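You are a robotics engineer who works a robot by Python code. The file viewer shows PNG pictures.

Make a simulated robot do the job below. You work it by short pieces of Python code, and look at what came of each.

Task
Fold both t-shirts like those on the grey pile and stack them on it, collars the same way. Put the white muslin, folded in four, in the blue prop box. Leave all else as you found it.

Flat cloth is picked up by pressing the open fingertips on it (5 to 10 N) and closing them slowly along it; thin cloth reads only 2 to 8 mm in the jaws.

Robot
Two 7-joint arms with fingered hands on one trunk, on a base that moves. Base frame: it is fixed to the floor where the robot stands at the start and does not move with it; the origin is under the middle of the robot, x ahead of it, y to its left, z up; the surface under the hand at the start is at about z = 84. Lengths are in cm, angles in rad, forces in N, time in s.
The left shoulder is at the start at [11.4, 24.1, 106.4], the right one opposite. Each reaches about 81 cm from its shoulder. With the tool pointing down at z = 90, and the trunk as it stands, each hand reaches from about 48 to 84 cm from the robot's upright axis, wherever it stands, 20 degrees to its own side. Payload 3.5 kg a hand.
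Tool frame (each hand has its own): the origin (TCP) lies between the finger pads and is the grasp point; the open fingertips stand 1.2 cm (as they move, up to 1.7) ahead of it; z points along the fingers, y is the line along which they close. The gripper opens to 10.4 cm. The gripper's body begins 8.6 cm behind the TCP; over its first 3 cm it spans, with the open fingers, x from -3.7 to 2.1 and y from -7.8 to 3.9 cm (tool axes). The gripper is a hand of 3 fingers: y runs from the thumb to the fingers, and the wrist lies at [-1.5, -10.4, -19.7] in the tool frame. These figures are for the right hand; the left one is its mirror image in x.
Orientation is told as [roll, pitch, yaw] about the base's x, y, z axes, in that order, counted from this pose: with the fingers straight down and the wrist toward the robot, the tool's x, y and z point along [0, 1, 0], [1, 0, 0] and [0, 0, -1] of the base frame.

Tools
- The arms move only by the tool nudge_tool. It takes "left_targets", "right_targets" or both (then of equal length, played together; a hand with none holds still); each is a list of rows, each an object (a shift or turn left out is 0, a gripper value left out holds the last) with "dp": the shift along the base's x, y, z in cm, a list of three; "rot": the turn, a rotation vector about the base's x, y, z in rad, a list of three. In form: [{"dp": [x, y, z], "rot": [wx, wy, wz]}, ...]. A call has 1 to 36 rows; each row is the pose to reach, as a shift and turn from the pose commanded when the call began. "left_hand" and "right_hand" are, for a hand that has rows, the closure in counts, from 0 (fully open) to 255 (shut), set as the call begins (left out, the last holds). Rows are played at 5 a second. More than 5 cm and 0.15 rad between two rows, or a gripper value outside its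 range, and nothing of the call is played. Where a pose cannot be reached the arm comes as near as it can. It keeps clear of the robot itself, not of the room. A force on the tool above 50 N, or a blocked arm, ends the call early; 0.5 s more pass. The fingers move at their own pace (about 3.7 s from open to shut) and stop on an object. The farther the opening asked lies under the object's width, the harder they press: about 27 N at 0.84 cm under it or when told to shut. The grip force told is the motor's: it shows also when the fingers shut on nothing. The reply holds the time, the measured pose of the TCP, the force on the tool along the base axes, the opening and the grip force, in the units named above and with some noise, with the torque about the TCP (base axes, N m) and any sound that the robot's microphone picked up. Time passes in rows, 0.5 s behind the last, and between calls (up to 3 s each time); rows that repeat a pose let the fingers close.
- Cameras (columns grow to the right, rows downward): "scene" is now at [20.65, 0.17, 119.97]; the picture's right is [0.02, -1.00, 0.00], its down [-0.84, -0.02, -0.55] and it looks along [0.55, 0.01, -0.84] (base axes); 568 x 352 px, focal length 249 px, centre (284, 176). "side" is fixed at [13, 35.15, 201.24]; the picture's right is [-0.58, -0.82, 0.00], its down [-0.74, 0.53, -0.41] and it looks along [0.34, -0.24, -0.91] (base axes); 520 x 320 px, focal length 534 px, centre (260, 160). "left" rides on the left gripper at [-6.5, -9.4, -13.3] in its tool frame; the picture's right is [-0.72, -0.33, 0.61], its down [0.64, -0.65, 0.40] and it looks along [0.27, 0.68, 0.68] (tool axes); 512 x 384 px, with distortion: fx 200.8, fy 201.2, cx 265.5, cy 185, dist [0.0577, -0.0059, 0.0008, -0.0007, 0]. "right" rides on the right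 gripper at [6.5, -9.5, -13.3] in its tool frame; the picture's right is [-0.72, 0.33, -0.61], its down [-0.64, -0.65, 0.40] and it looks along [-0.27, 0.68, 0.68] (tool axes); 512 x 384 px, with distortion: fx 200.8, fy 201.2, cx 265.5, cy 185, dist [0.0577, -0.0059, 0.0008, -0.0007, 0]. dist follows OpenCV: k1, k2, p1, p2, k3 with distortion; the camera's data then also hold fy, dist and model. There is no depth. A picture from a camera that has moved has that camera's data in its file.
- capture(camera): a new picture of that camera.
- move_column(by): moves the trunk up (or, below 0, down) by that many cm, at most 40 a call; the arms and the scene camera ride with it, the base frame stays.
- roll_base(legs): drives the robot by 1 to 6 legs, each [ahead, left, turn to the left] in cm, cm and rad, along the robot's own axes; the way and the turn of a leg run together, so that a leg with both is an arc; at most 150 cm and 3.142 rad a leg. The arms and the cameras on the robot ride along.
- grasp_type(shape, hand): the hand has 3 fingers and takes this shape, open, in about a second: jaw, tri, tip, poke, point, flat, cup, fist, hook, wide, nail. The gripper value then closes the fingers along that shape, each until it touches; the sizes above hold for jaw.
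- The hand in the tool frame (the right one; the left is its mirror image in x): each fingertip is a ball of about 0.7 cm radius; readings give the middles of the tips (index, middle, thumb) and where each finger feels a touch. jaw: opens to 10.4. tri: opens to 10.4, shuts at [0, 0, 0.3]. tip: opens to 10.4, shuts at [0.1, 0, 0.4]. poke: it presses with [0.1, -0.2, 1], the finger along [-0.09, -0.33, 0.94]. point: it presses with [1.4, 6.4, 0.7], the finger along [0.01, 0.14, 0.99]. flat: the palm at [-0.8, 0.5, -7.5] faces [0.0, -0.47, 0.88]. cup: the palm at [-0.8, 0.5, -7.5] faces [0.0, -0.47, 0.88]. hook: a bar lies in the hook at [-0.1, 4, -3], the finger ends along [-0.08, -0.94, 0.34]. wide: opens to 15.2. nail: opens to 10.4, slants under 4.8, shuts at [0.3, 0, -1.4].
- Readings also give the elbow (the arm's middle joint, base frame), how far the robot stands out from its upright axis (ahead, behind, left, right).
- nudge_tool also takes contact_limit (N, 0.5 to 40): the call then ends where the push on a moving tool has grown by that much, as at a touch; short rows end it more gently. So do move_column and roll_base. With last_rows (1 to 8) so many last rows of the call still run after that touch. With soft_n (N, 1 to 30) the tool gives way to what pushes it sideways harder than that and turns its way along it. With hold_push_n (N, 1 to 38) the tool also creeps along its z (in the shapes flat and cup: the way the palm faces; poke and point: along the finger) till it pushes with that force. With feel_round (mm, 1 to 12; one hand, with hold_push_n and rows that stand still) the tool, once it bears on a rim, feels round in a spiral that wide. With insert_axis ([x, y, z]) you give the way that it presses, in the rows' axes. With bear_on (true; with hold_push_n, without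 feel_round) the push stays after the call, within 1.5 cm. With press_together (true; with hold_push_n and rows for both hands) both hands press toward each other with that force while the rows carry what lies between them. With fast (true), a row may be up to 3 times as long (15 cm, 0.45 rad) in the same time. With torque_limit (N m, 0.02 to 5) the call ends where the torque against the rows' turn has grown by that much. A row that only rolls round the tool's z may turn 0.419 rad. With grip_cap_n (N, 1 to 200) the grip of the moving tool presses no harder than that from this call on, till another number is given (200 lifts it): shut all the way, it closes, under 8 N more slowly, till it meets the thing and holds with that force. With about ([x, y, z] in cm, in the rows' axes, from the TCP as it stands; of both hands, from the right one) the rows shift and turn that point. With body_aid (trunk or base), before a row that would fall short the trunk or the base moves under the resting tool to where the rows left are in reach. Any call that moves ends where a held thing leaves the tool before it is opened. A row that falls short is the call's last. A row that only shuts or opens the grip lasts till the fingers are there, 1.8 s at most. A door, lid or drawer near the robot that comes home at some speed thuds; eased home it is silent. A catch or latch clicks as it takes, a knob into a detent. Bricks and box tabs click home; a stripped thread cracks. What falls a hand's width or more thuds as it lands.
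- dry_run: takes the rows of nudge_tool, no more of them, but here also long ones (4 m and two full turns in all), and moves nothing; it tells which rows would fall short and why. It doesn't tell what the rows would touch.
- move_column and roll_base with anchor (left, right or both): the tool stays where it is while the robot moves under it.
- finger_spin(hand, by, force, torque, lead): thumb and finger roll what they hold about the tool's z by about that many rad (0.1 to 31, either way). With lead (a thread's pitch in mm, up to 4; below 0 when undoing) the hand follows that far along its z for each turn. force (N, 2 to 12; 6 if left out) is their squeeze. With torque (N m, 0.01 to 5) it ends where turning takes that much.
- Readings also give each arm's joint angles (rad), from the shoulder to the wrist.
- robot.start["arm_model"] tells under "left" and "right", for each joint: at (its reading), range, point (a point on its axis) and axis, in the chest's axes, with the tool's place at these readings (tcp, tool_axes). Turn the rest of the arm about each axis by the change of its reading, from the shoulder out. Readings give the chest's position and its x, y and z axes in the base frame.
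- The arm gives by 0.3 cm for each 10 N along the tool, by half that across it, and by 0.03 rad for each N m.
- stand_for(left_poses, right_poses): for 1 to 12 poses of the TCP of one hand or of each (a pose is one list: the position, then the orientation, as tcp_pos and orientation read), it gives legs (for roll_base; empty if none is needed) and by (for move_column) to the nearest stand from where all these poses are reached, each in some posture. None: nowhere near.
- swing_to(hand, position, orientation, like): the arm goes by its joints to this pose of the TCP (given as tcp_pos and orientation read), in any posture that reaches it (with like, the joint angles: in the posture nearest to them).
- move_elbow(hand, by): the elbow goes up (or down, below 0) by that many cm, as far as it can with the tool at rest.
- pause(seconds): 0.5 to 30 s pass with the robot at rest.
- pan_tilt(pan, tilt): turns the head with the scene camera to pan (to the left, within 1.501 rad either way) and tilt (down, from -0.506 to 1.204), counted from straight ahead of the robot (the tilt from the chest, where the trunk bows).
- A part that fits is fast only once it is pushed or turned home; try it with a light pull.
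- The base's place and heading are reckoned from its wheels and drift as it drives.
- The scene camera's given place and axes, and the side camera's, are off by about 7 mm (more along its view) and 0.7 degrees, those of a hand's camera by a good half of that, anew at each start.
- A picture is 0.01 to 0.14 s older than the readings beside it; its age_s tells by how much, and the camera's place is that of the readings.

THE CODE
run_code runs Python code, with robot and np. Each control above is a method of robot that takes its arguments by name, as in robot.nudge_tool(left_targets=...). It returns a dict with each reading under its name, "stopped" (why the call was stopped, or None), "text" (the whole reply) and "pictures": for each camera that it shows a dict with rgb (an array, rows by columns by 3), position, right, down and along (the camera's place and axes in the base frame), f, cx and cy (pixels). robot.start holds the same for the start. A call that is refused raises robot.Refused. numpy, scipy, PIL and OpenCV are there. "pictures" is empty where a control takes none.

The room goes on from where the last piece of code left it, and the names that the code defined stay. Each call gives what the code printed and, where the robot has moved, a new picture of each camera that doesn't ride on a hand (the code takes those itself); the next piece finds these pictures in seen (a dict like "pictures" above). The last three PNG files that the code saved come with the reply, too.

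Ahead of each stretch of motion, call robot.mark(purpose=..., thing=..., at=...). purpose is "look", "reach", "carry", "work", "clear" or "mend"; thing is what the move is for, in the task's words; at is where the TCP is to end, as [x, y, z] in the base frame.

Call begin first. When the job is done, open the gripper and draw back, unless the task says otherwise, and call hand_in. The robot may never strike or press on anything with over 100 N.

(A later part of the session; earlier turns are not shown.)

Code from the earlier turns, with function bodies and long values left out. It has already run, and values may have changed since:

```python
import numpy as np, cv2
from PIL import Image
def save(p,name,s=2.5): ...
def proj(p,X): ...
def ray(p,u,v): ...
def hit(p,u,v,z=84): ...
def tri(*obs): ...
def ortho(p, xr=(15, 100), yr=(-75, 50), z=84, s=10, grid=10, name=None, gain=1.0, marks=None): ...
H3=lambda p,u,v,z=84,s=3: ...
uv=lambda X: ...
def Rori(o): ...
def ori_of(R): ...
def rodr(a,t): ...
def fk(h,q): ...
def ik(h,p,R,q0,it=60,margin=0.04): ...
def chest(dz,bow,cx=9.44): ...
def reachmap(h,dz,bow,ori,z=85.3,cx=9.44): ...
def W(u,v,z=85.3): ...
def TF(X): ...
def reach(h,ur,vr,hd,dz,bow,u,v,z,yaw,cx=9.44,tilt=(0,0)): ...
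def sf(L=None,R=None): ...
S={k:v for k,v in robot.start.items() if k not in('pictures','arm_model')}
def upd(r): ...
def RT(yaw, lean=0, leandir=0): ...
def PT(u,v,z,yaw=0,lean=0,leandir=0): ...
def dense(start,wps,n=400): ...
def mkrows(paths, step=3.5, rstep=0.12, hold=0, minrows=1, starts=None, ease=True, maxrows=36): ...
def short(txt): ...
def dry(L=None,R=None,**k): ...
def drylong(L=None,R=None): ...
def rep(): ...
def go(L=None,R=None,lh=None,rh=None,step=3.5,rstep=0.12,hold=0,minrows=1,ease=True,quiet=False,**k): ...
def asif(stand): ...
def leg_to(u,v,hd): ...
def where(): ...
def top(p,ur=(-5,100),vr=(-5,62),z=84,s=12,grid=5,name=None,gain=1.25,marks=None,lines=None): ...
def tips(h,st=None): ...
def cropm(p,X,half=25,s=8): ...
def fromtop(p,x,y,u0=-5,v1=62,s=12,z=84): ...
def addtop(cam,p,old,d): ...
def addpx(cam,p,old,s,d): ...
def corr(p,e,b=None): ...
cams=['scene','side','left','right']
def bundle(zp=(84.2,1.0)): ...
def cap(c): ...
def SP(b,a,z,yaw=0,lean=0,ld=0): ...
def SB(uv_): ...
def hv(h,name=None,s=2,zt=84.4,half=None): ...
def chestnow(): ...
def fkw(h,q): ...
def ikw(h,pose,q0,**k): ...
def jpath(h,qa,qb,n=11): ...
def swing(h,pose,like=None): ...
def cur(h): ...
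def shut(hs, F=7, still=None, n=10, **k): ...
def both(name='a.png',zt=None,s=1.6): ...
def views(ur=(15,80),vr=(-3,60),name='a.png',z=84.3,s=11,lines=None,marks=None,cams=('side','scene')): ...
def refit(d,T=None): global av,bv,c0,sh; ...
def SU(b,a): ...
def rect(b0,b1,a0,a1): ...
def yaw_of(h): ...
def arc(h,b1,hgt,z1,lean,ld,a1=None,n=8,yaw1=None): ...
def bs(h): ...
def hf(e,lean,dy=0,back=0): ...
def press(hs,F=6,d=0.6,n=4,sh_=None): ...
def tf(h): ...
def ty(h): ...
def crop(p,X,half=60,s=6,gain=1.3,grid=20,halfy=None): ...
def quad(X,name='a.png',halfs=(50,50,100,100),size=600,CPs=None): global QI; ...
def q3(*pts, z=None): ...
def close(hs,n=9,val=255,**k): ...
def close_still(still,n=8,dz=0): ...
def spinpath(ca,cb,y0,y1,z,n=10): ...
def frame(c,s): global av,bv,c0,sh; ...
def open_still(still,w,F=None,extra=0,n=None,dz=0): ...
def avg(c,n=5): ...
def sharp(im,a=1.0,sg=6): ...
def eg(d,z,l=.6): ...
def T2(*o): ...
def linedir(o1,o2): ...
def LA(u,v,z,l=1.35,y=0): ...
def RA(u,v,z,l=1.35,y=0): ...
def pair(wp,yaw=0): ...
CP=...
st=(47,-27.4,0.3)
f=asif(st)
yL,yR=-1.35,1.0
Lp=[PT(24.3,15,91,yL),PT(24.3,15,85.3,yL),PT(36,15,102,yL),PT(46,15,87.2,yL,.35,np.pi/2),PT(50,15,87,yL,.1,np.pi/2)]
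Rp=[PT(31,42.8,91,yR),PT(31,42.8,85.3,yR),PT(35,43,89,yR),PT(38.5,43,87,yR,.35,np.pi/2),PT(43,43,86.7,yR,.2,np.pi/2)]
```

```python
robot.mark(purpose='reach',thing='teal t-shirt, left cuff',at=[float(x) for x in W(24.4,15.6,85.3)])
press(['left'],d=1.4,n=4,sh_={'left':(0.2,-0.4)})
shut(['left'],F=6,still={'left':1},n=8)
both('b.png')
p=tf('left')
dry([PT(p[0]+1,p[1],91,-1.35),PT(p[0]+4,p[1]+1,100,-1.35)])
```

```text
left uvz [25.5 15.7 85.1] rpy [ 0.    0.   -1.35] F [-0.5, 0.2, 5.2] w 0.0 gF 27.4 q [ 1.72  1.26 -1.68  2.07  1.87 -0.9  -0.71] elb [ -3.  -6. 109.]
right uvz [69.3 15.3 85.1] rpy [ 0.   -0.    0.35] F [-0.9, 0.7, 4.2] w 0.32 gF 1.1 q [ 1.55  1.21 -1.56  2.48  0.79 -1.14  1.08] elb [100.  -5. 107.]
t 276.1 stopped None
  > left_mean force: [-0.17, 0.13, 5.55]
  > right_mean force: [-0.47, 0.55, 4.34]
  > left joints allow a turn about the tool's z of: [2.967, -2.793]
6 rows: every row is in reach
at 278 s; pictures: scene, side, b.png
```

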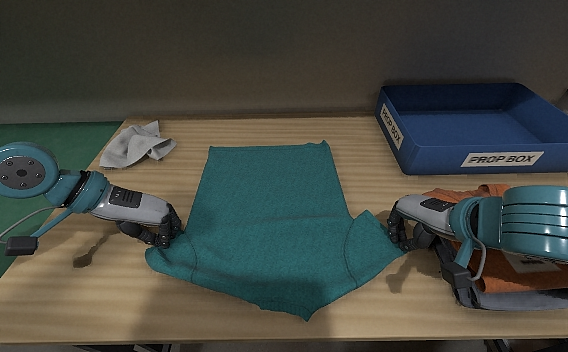

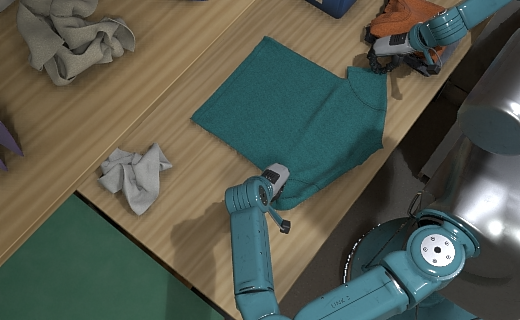

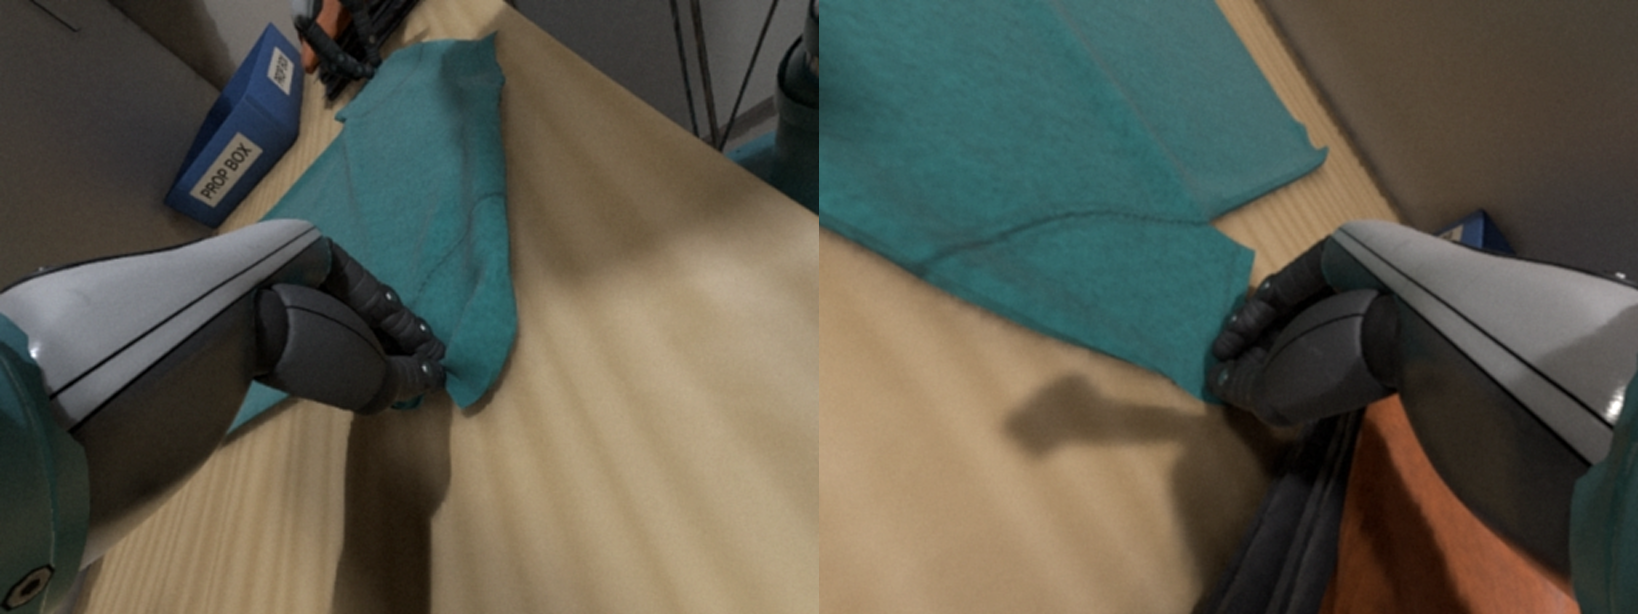

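```python
robot.mark(purpose='mend',thing='teal t-shirt, tucked shoulder',at=[float(x) for x in W(28.6,16,100)])
go(L=[PT(26,15.7,91,-1.35),PT(28.6,16,100,-1.35)],step=3)
both('b.png')
Image.fromarray(np.hstack([cv2.resize(cap('side')['rgb'],None,fx=1.8,fy=1.8,interpolation=cv2.INTER_CUBIC)[:576],cv2.resize(cap('scene')['rgb'],(930,576),interpolation=cv2.INTER_CUBIC)])).save('c.png')
```

```text
left uvz [ 28.6  16.  100. ] rpy [ 0.    0.01 -1.35] F [0.3, -0.6, -0.4] w 0.0 gF 26.7 q [ 2.    1.16 -1.5   2.06  2.05 -1.19 -0.46] elb [ -2.  -4. 114.]
right uvz [69.3 15.3 85.1] rpy [ 0.   -0.    0.35] F [-1.0, 0.6, 4.6] w 0.32 gF 0.2 q [ 1.55  1.21 -1.56  2.48  0.79 -1.15  1.08] elb [100.  -5. 107.]
t 280.7 stopped None
  > left joints allow a turn about the tool's z of: [2.793, -3.491]
at 283 s; pictures: scene, side, b.png, c.png
```

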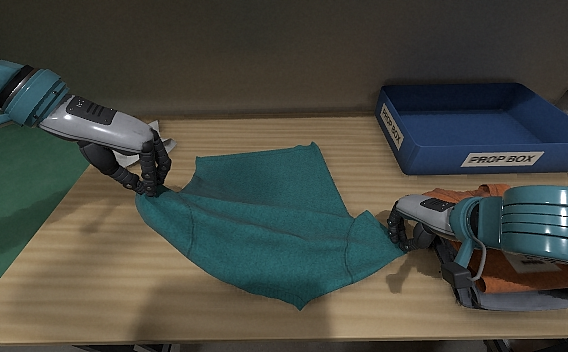

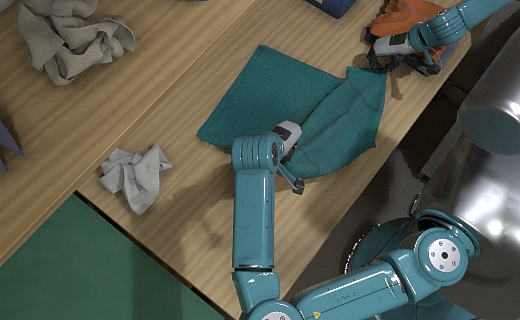

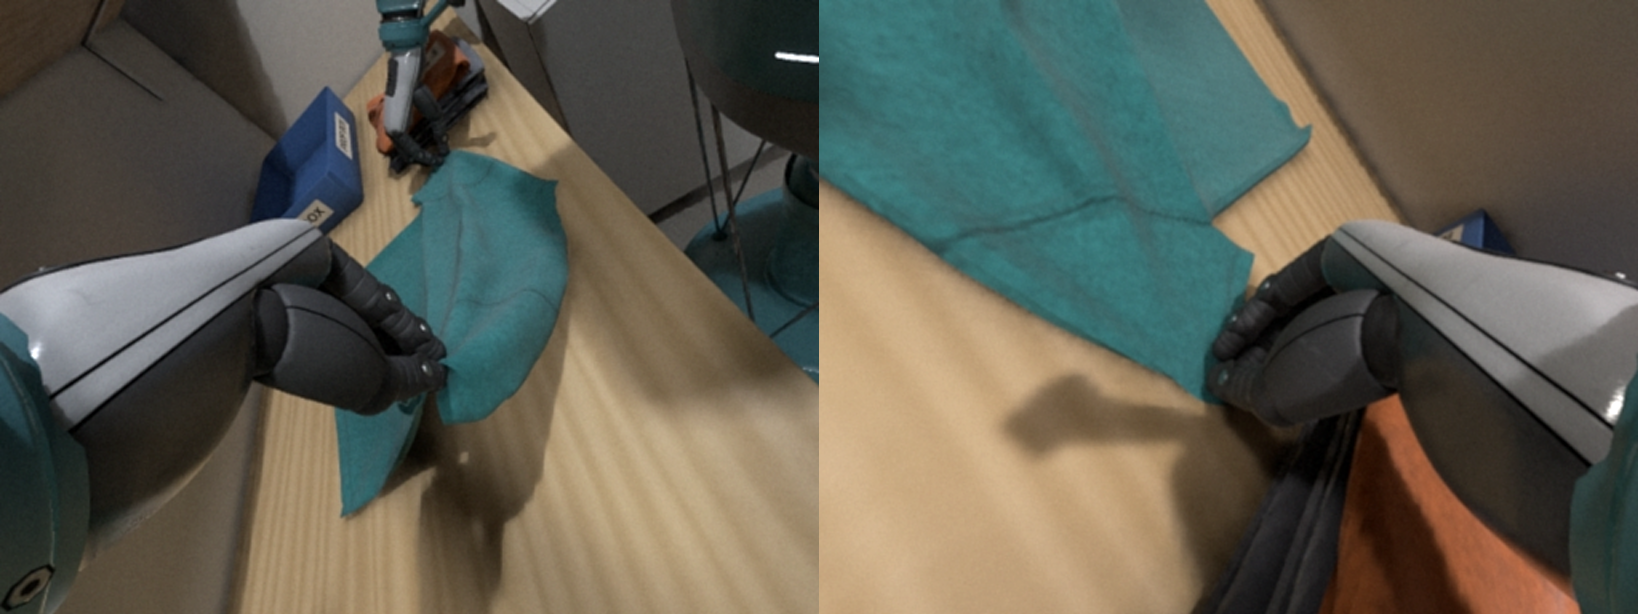

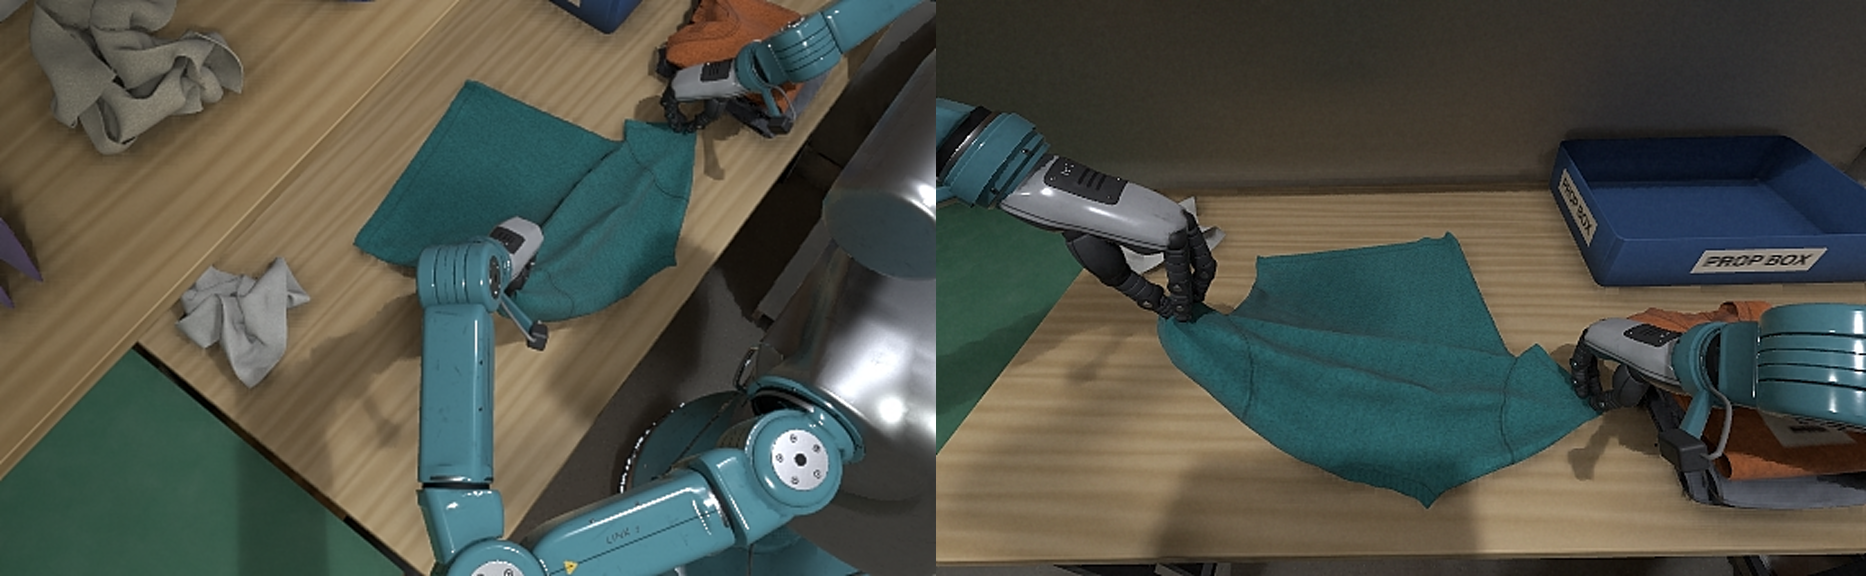

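```python
for c in cams: CP[c]=avg(c,4) if False else cap(c)
print(cams)
quad(W(40,9,87),name='a.png',halfs=(70,90,110,130),size=750)
```

```text
['scene', 'side', 'left', 'right']
Traceback (most recent call last):
  File "code97", line 3, in <module>
    quad(W(40,9,87),name='a.png',halfs=(70,90,110,130),size=750)
    ~~~~^^^^^^^^^^^^^^^^^^^^^^^^^^^^^^^^^^^^^^^^^^^^^^^^^^^^^^^^
  File "code34", line 16, in quad
    im,info=crop(CPs[c],X,hf,size/2/hf);ims.append(im[:size,:size]);QI[c]=(CPs[c],info,(k%2)*size,(k//2)*size)
            ~~~~^^^^^^^^^^^^^^^^^^^^^^^
  File "code34", line 4, in crop
    m=proj(p,X);hy=halfy or half;x0,y0=int(m[0]-half),int(m[1]-hy)
                                       ~~~^^^^^^^^^^^
ValueError: cannot convert float NaN to integer
at 288 s; pictures: none, as the robot has not moved
```

```python
ims=[]
for c,hf in (('scene',80),('left',110)):
    p=avg(c,4);im,info=crop(p,W(40,9,88),hf,400/hf);ims.append(np.clip(im[:800,:800]*1.5,0,255).astype(np.uint8))
Image.fromarray(np.hstack(ims)).save('a.png')
```

```text
at 295 s; pictures: a.png
```

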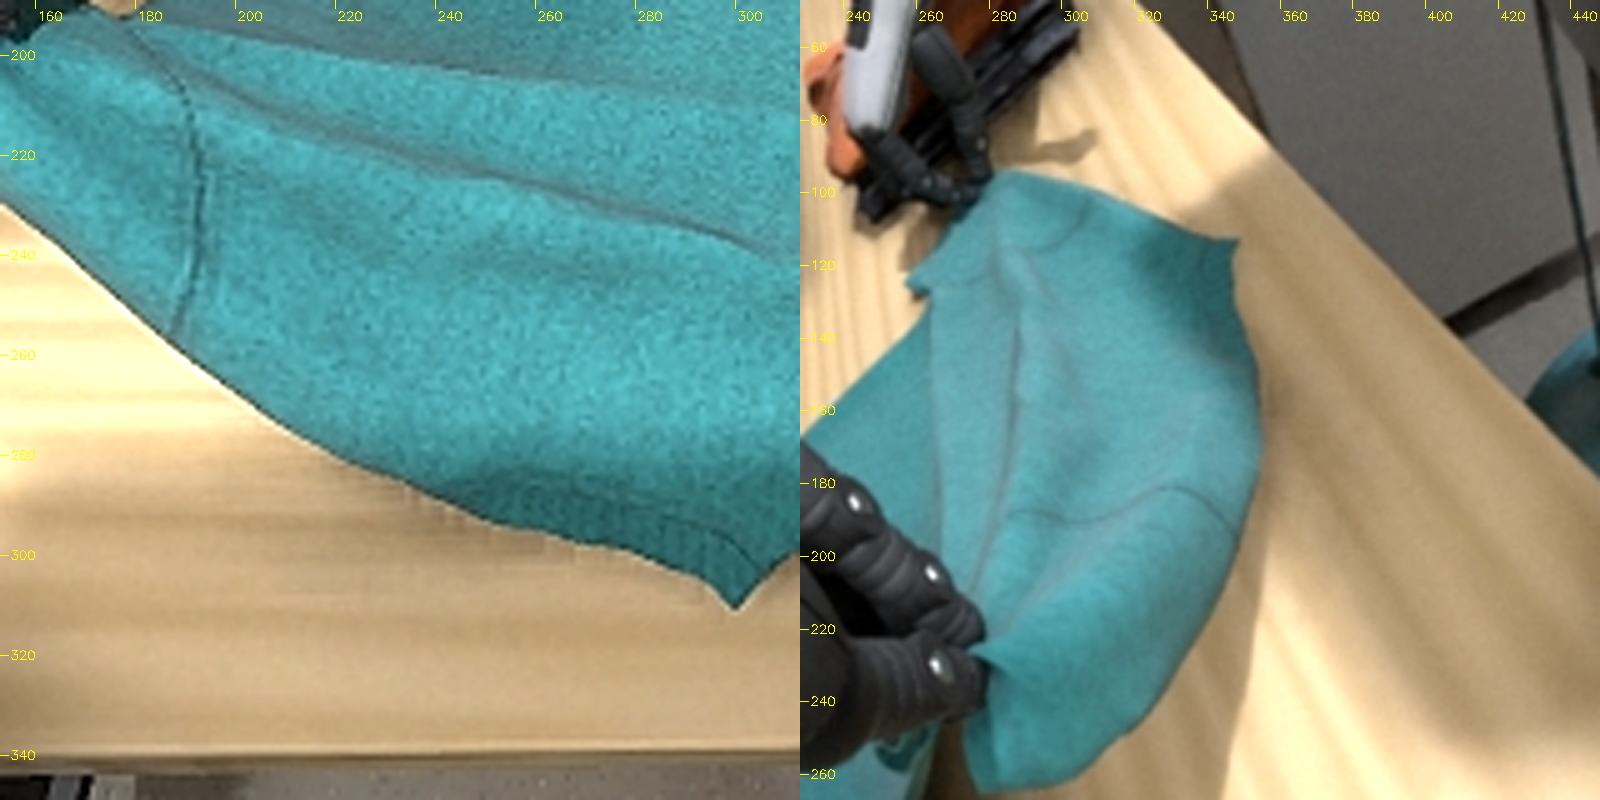

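```python
go(L=[PT(32.4,16,108,-1.35)],step=3)
ims=[]
for c,hf in (('scene',110),('left',130)):
    p=cap(c);im,info=crop(p,W(42,9,90),hf,400/hf);ims.append(np.clip(im[:790,:790]*1.5,0,255).astype(np.uint8))
Image.fromarray(np.hstack(ims)).save('a.png')
```

```text
left uvz [ 32.4  15.9 108. ] rpy [ 0.   -0.   -1.35] F [0.7, 0.1, -0.2] w 0.0 gF 27.1 q [ 2.15  1.   -1.42  1.96  2.14 -1.29 -0.32] elb [  1.  -1. 118.]
right uvz [69.3 15.3 85.1] rpy [ 0.   -0.    0.35] F [-0.5, 0.7, 4.5] w 0.32 gF 0.5 q [ 1.55  1.21 -1.56  2.48  0.79 -1.15  1.08] elb [100.  -5. 107.]
t 299.6 stopped None
  > left joints allow a turn about the tool's z of: [2.443, -3.665]
at 300 s; pictures: scene, side, a.png
```

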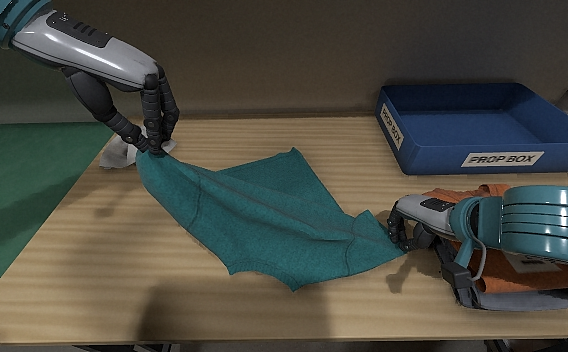

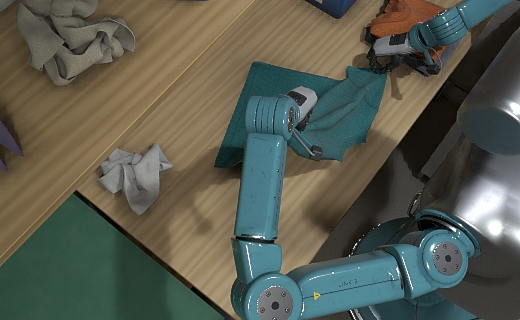

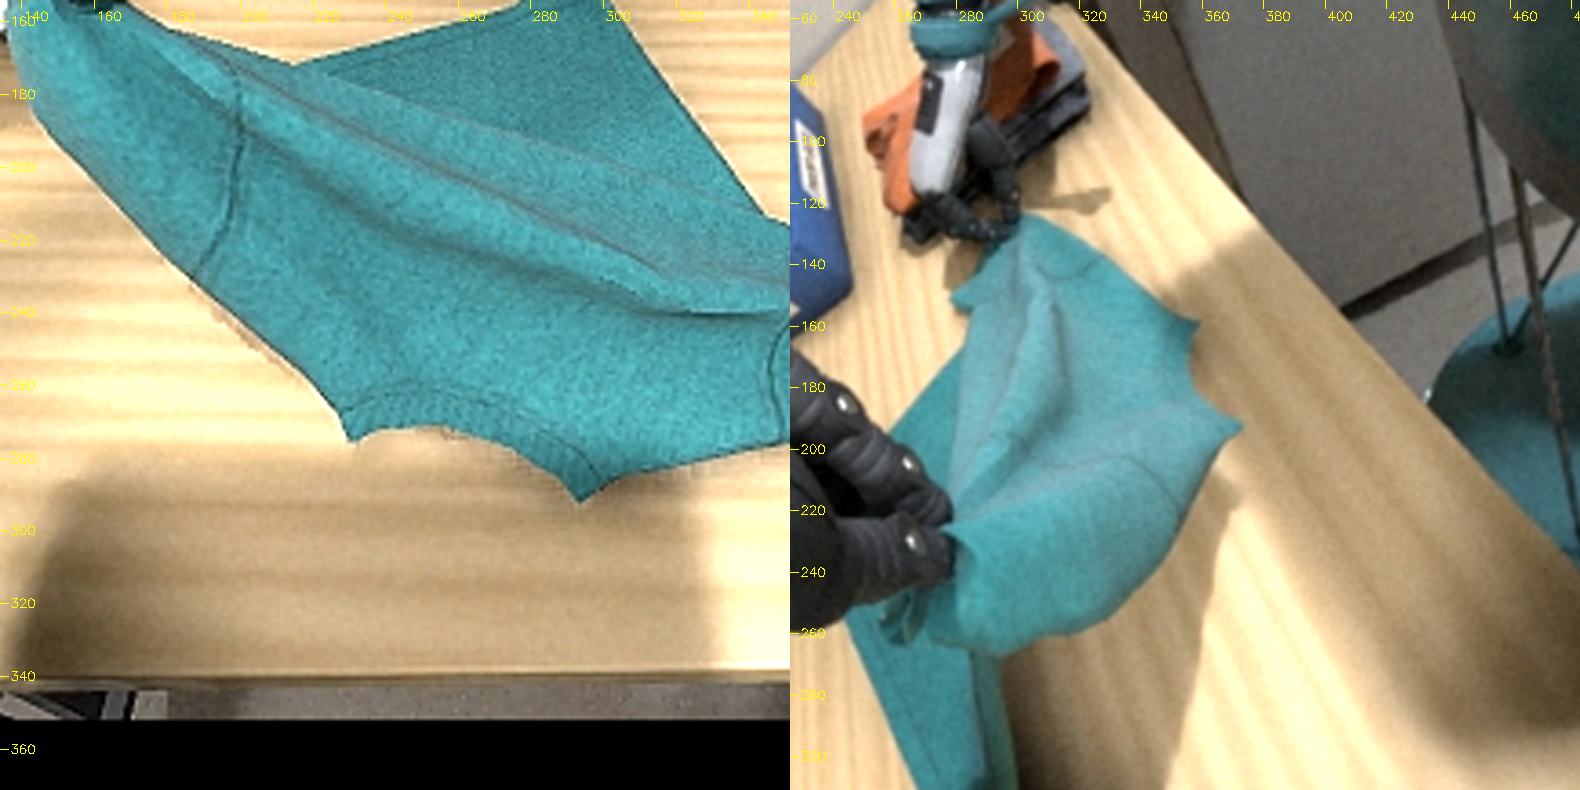

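```python
robot.mark(purpose='work',thing='teal t-shirt, lay flat',at=[float(x) for x in W(25.3,16.5,86.5)])
go(L=[PT(28.4,17,100,-1.35),PT(26,17,92,-1.35),PT(25.3,16.5,86.5,-1.35)],step=2.5)
views(ur=(10,80),vr=(-5,60),name='a.png',s=11)
both('b.png')
```

```text
left uvz [25.3 16.6 86.5] rpy [ 0.   -0.   -1.35] F [0.4, -0.9, 0.8] w 0.0 gF 27.2 q [ 1.68  1.25 -1.6   2.04  1.9  -0.94 -0.72] elb [ -3.  -6. 109.]
right uvz [69.3 15.3 85.1] rpy [ 0.   -0.    0.35] F [-0.9, 0.9, 4.1] w 0.32 gF 0.7 q [ 1.55  1.21 -1.56  2.48  0.78 -1.14  1.08] elb [100.  -5. 108.]
t 302.9 stopped None
  > left joints allow a turn about the tool's z of: [2.793, -2.967]
at 304 s; pictures: scene, side, a.png, b.png
```

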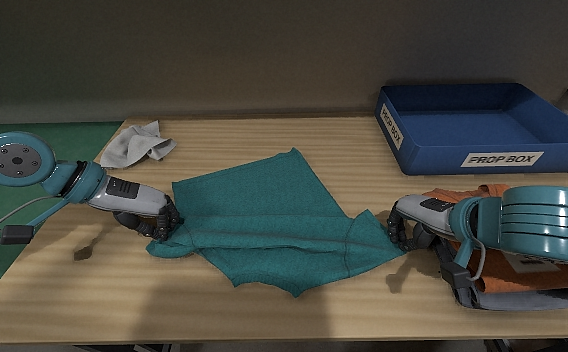

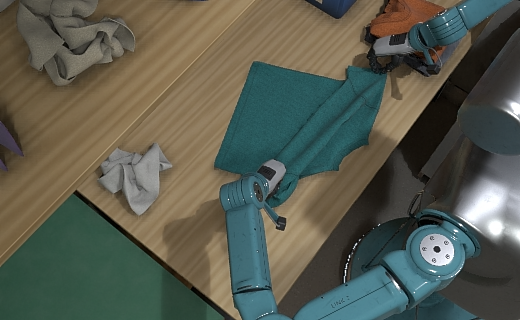

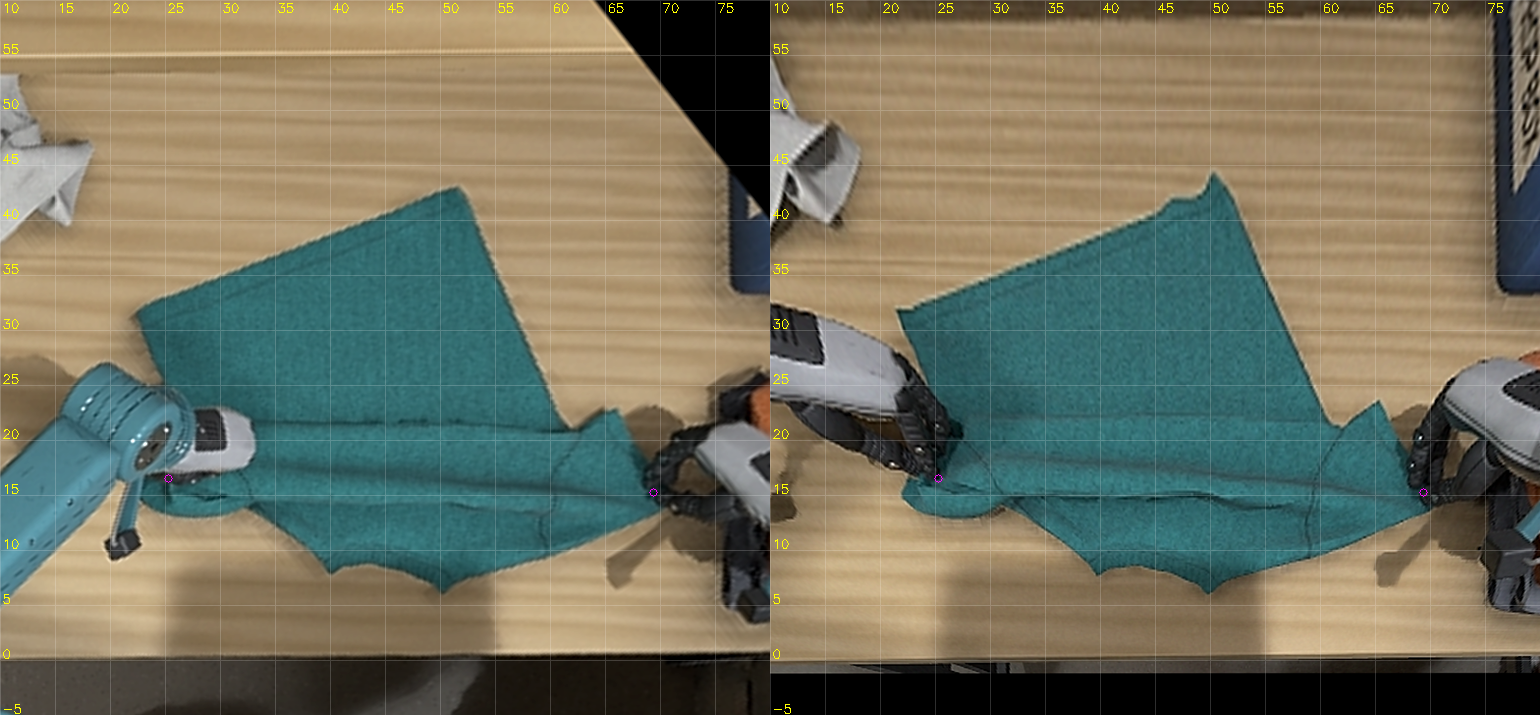

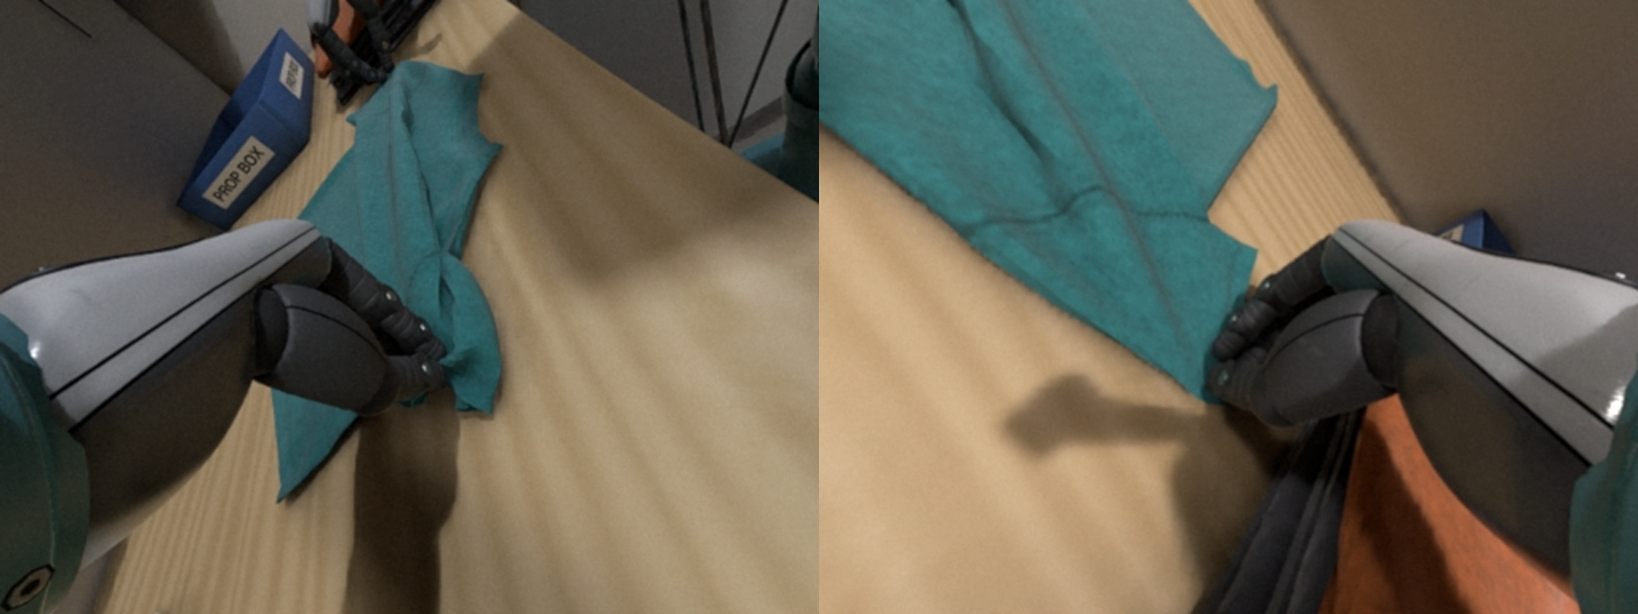

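```python
for st in [(49.1,-27.4,0.0),(43,-27.4,0),(40,-27.4,0),(44,-27.4,0.15)]:
    print('stand',st)
    A=asif(st)
    L=[PT(25,17,90,-1.3),PT(25,30.8,89,-0.8),PT(25,30.8,85.3,-0.8),PT(31.3,44.3,86.5,-1.15),PT(31.3,44.3,86.5,-1.15),PT(38,44.3,93,-1.15),PT(42,44.3,87,-1.15,0.35,-np.pi/2),PT(46,44.3,87,-1.15,0.35,-np.pi/2)]
    R=[PT(69,15,90,0.4),PT(45.4,9.3,89,1.4),PT(45.4,9.3,85.3,1.4),PT(44.6,5.5,85.3,1.57),PT(24,16,85.3,1.35),PT(36,16,97,1.35),PT(46,16,87,1.35,0.35,-np.pi/2),PT(50,16,87,1.35,0.35,-np.pi/2)]
    r=drylong(A(L),A(R))
```

```text
stand (49.1, -27.4, 0.0)
left hand would fall short: row 4, 5, 6, 7, 8 (row 4: the arm is stretched; short by 1.1 cm and 0.017 rad; the last pose is in reach with the trunk moved by -15.0 cm; with body_aid the robot looks for a place from which the rows are in reach)
stand (43, -27.4, 0)
left hand would fall short: row 4, 5, 6, 7, 8 (row 4: the arm is stretched; short by 1.0 cm and 0.017 rad; the last pose is in reach with the trunk moved by -5.0 cm; with body_aid the robot looks for a place from which the rows are in reach)
stand (40, -27.4, 0)
left hand would fall short: row 4, 5, 6, 7, 8 (row 4: the arm is stretched; short by 1.1 cm and 0.017 rad; the last pose is in reach with the trunk moved by -20.0 cm; with body_aid the robot looks for a place from which the rows are in reach)
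stand (44, -27.4, 0.15)
left hand would fall short: row 4, 5, 6, 7, 8 (row 4: the arm is stretched; short by 4.4 cm and 0.105 rad; the last pose is in reach with the trunk moved by -15.0 cm; with body_aid the robot looks for a place from which the rows are in reach)
right hand would fall short: row 1, 2 (row 1: joint 4 at its end (1 is at the shoulder); short by 10.3 cm and 0.087 rad; another posture of the arm reaches the last pose; with body_aid the robot looks for a place from which the rows are in reach)
at 304 s; pictures: scene, side
```

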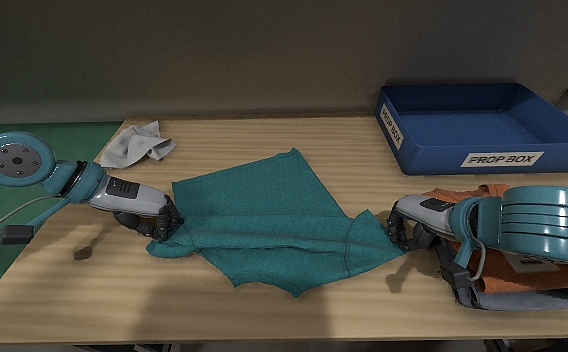

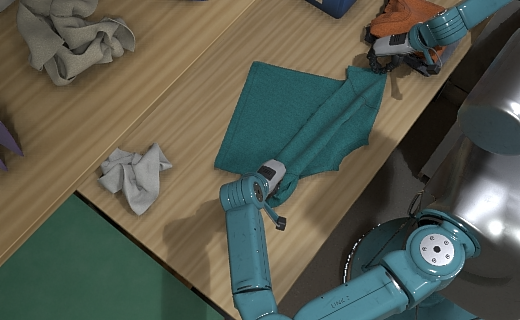

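```python
for st in [(49.1,-27.4,0.0),(43,-27.4,0),(40,-27.4,-0.15),(36,-27.4,-0.25)]:
    print('stand',st)
    A=asif(st)
    L=[PT(25,17,90,-1.3),PT(25,30.8,89,-0.8),PT(25,30.8,85.3,-0.8),PT(31.3,44.3,86.5,-1.15,0.2,0),PT(31.3,44.3,86.5,-1.15,0.2,0),PT(38,44.3,93,-1.15,0.3,-0.6),PT(42,44.3,87,-1.15,0.45,-0.9),PT(46,44.3,87,-1.15,0.45,-0.9)]
    R=[PT(69,15,90,0.4),PT(45.4,9.3,89,1.4),PT(45.4,9.3,85.3,1.4),PT(44.6,5.5,85.3,1.57),PT(24,16,85.3,1.35),PT(36,16,97,1.35),PT(46,16,87,1.35,0.35,-np.pi/2),PT(50,16,87,1.35,0.35,-np.pi/2)]
    r=drylong(A(L),A(R))
p=avg('side',4);q=avg('scene',4)
Image.fromarray(np.hstack([top(x,ur=(18,56),vr=(2,36),z=84.4,s=22,grid=2,gain=1.6) for x in (p,q)])).save('a.png')
```

```text
stand (49.1, -27.4, 0.0)
every row is in reach
stand (43, -27.4, 0)
every row is in reach
stand (40, -27.4, -0.15)
every row is in reach
stand (36, -27.4, -0.25)
every row is in reach
at 304 s; pictures: scene, side, a.png
```

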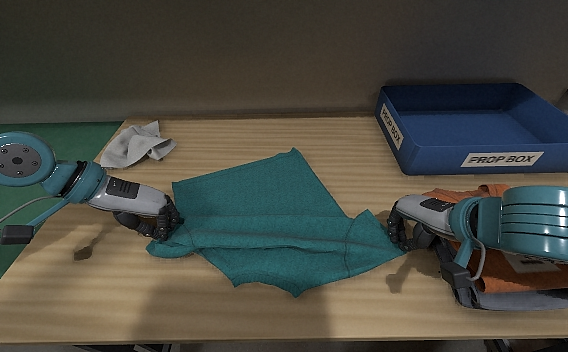

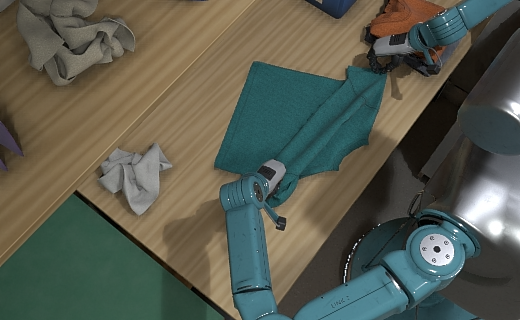

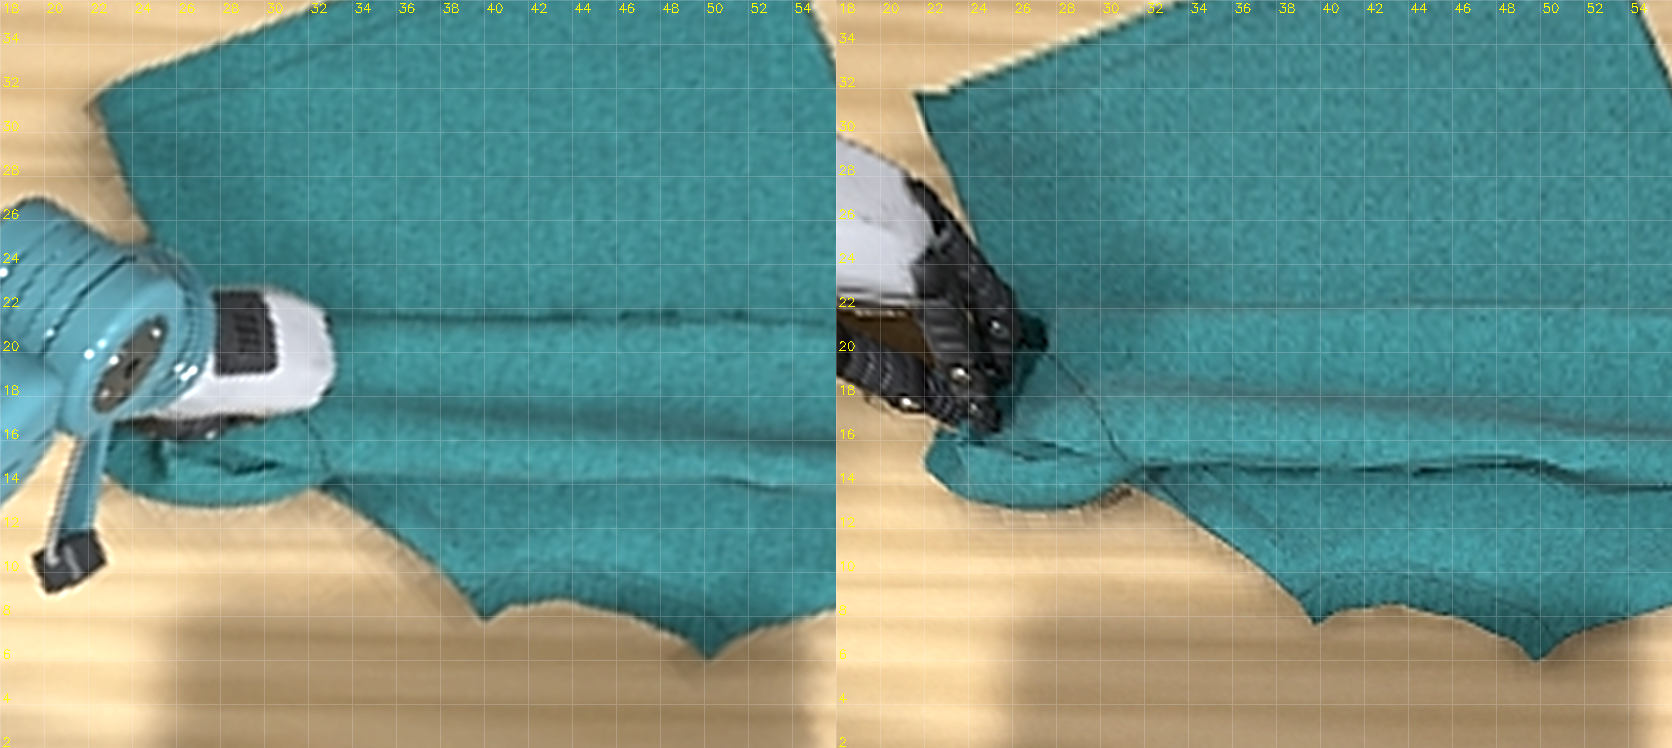

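```python
robot.mark(purpose='clear',thing='teal t-shirt, left cuff',at=[float(x) for x in W(23.5,16.5,87)])
go(L=[PT(23.8,16.4,86.8,-1.35)],R=[PT(69.3,15.3,88.5,0.4)],lh=190,minrows=6,quiet=True)
robot.mark(purpose='reach',thing='teal t-shirt, hem corner and collar',at=[float(x) for x in W(25.4,29.9,85.3)])
go(L=[PT(23.8,18,91,-1.3),PT(25,27,91,-1.0),PT(25.4,29.9,87.5,-0.9)],R=[PT(65,14,91,0.6),PT(50,10,91,1.25),PT(45.2,9.3,87.3,1.4)],rh=0,hold=4)
views(ur=(10,80),vr=(-5,60),name='a.png',s=11)
both('b.png',zt=84.4)
```

```text
left uvz [25.4 29.9 87.5] rpy [-0.01  0.01 -0.9 ] F [0.5, -0.1, 0.1] w 2.6 gF 0.2 q [ 1.77  0.99 -1.65  1.66  1.74 -0.86 -0.3 ] elb [  1.   1. 110.]
right uvz [45.2  9.4 87.3] rpy [ 0.  -0.   1.4] F [-0.7, -0.1, -0.1] w 9.79 gF 0.1 q [ 1.66  0.46 -1.57  2.18  1.21 -0.98  0.39] elb [ 84.  10. 107.]
t 309.0 stopped None
  > left_mean force: [0.27, -0.13, -0.13]
  > right_mean force: [-0.37, -0.27, -0.03]
  > left joints allow a turn about the tool's z of: [1.745, -3.316]
  > right joints allow a turn about the tool's z of: [2.443, -3.316]
at 312 s; pictures: scene, side, a.png, b.png
```

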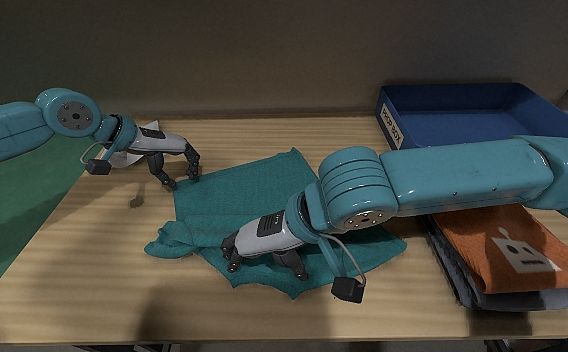

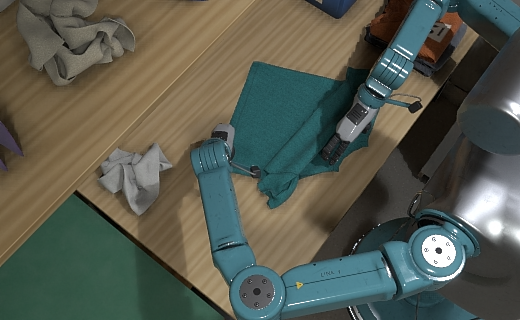

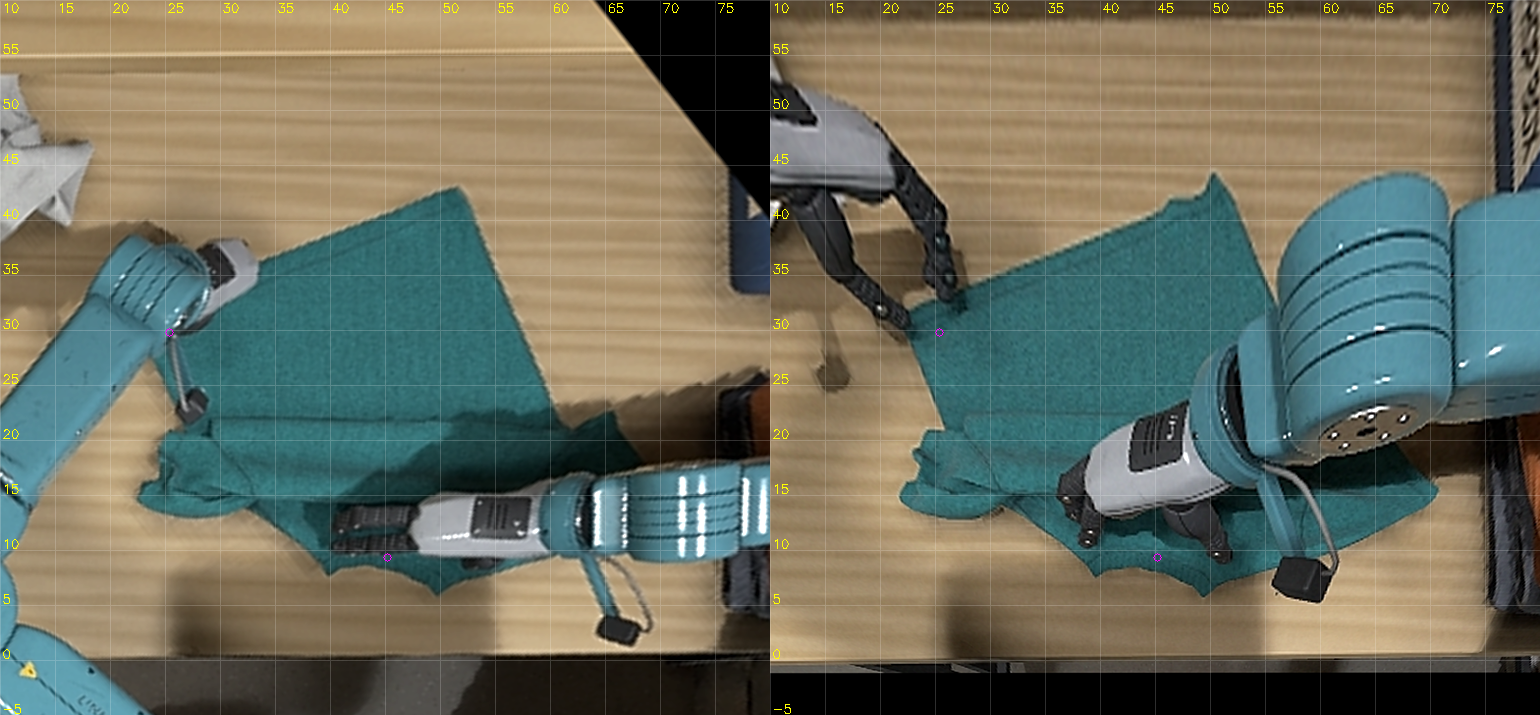

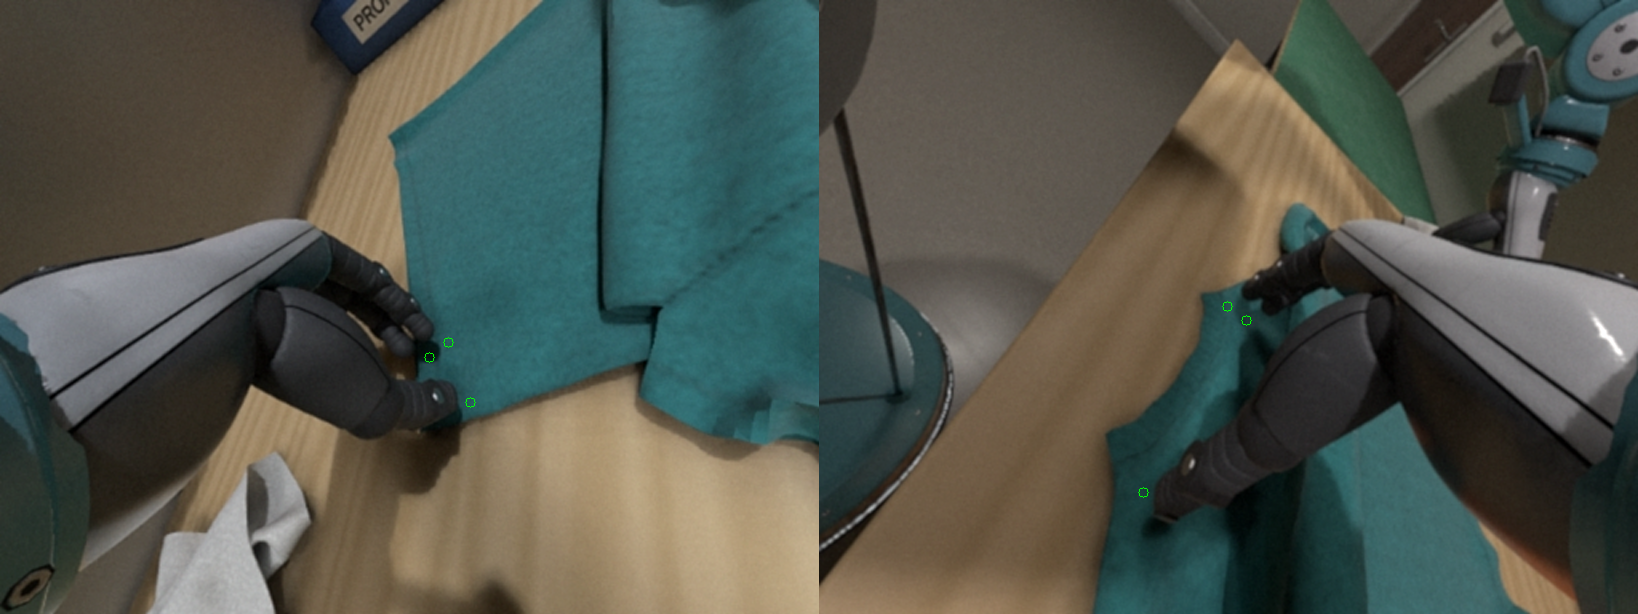

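```python
press(['left','right'],F=6,d=1.9,n=4)
shut(['left'],F=6,still={'left':1},n=8)
if S['left_gripper_force']>15:
    robot.mark(purpose='work',thing='teal t-shirt, draw the pleats out',at=[float(x) for x in W(31.5,43,87)])
    zr=tf('right')[2];p=tf('left')
    go(L=[PT(p[0]+0.3,p[1]+1.5,87.3,-0.92),PT(29.3,37.5,87.8,-1.1,0.12,0),PT(31.5,43,87.3,-1.27,0.25,0)],R=[PT(45.2,9.0,zr,1.41),PT(44.9,7.2,zr,1.49),PT(44.6,5.7,zr,1.57)],step=1.5)
views(ur=(10,80),vr=(-5,60),name='a.png',s=11)
both('b.png')
```

```text
left uvz [26.3 30.6 85. ] rpy [-0.  -0.  -0.9] F [-1.1, -0.2, 6.3] w 0.0 gF 27.3 q [ 1.71  0.95 -1.64  1.62  1.71 -0.81 -0.31] elb [  2.   2. 109.]
right uvz [45.1  9.3 84.9] rpy [-0.   -0.01  1.4 ] F [0.4, -0.5, 6.3] w 9.28 gF 0.1 q [ 1.61  0.46 -1.6   2.17  1.14 -0.95  0.39] elb [ 84.  10. 105.]
t 317.8 stopped None
  > left_mean force: [-0.13, -0.59, 5.74]
  > right_mean force: [0.41, -0.42, 6.4]
  > left joints allow a turn about the tool's z of: [1.571, -3.665]
left uvz [31.5 42.9 87.3] rpy [ 0.24 -0.07 -1.28] F [0.1, 0.3, 0.0] w 0.0 gF 26.6 q [ 1.64  0.51 -1.41  0.92  1.91 -0.96 -1.11] elb [ 13.  10. 107.]
right uvz [44.5  5.8 84.9] rpy [-0.01 -0.    1.56] F [2.6, -0.5, 7.1] w 9.7 gF 0.0 q [ 1.61  0.43 -1.61  2.22  1.2  -0.95  0.28] elb [ 83.  11. 105.]
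t 321.1 stopped None
  > left joints allow a turn about the tool's z of: [0.349, -0.349]
  > right joints allow a turn about the tool's z of: [0.175, -3.316]
at 324 s; pictures: scene, side, a.png, b.png
```

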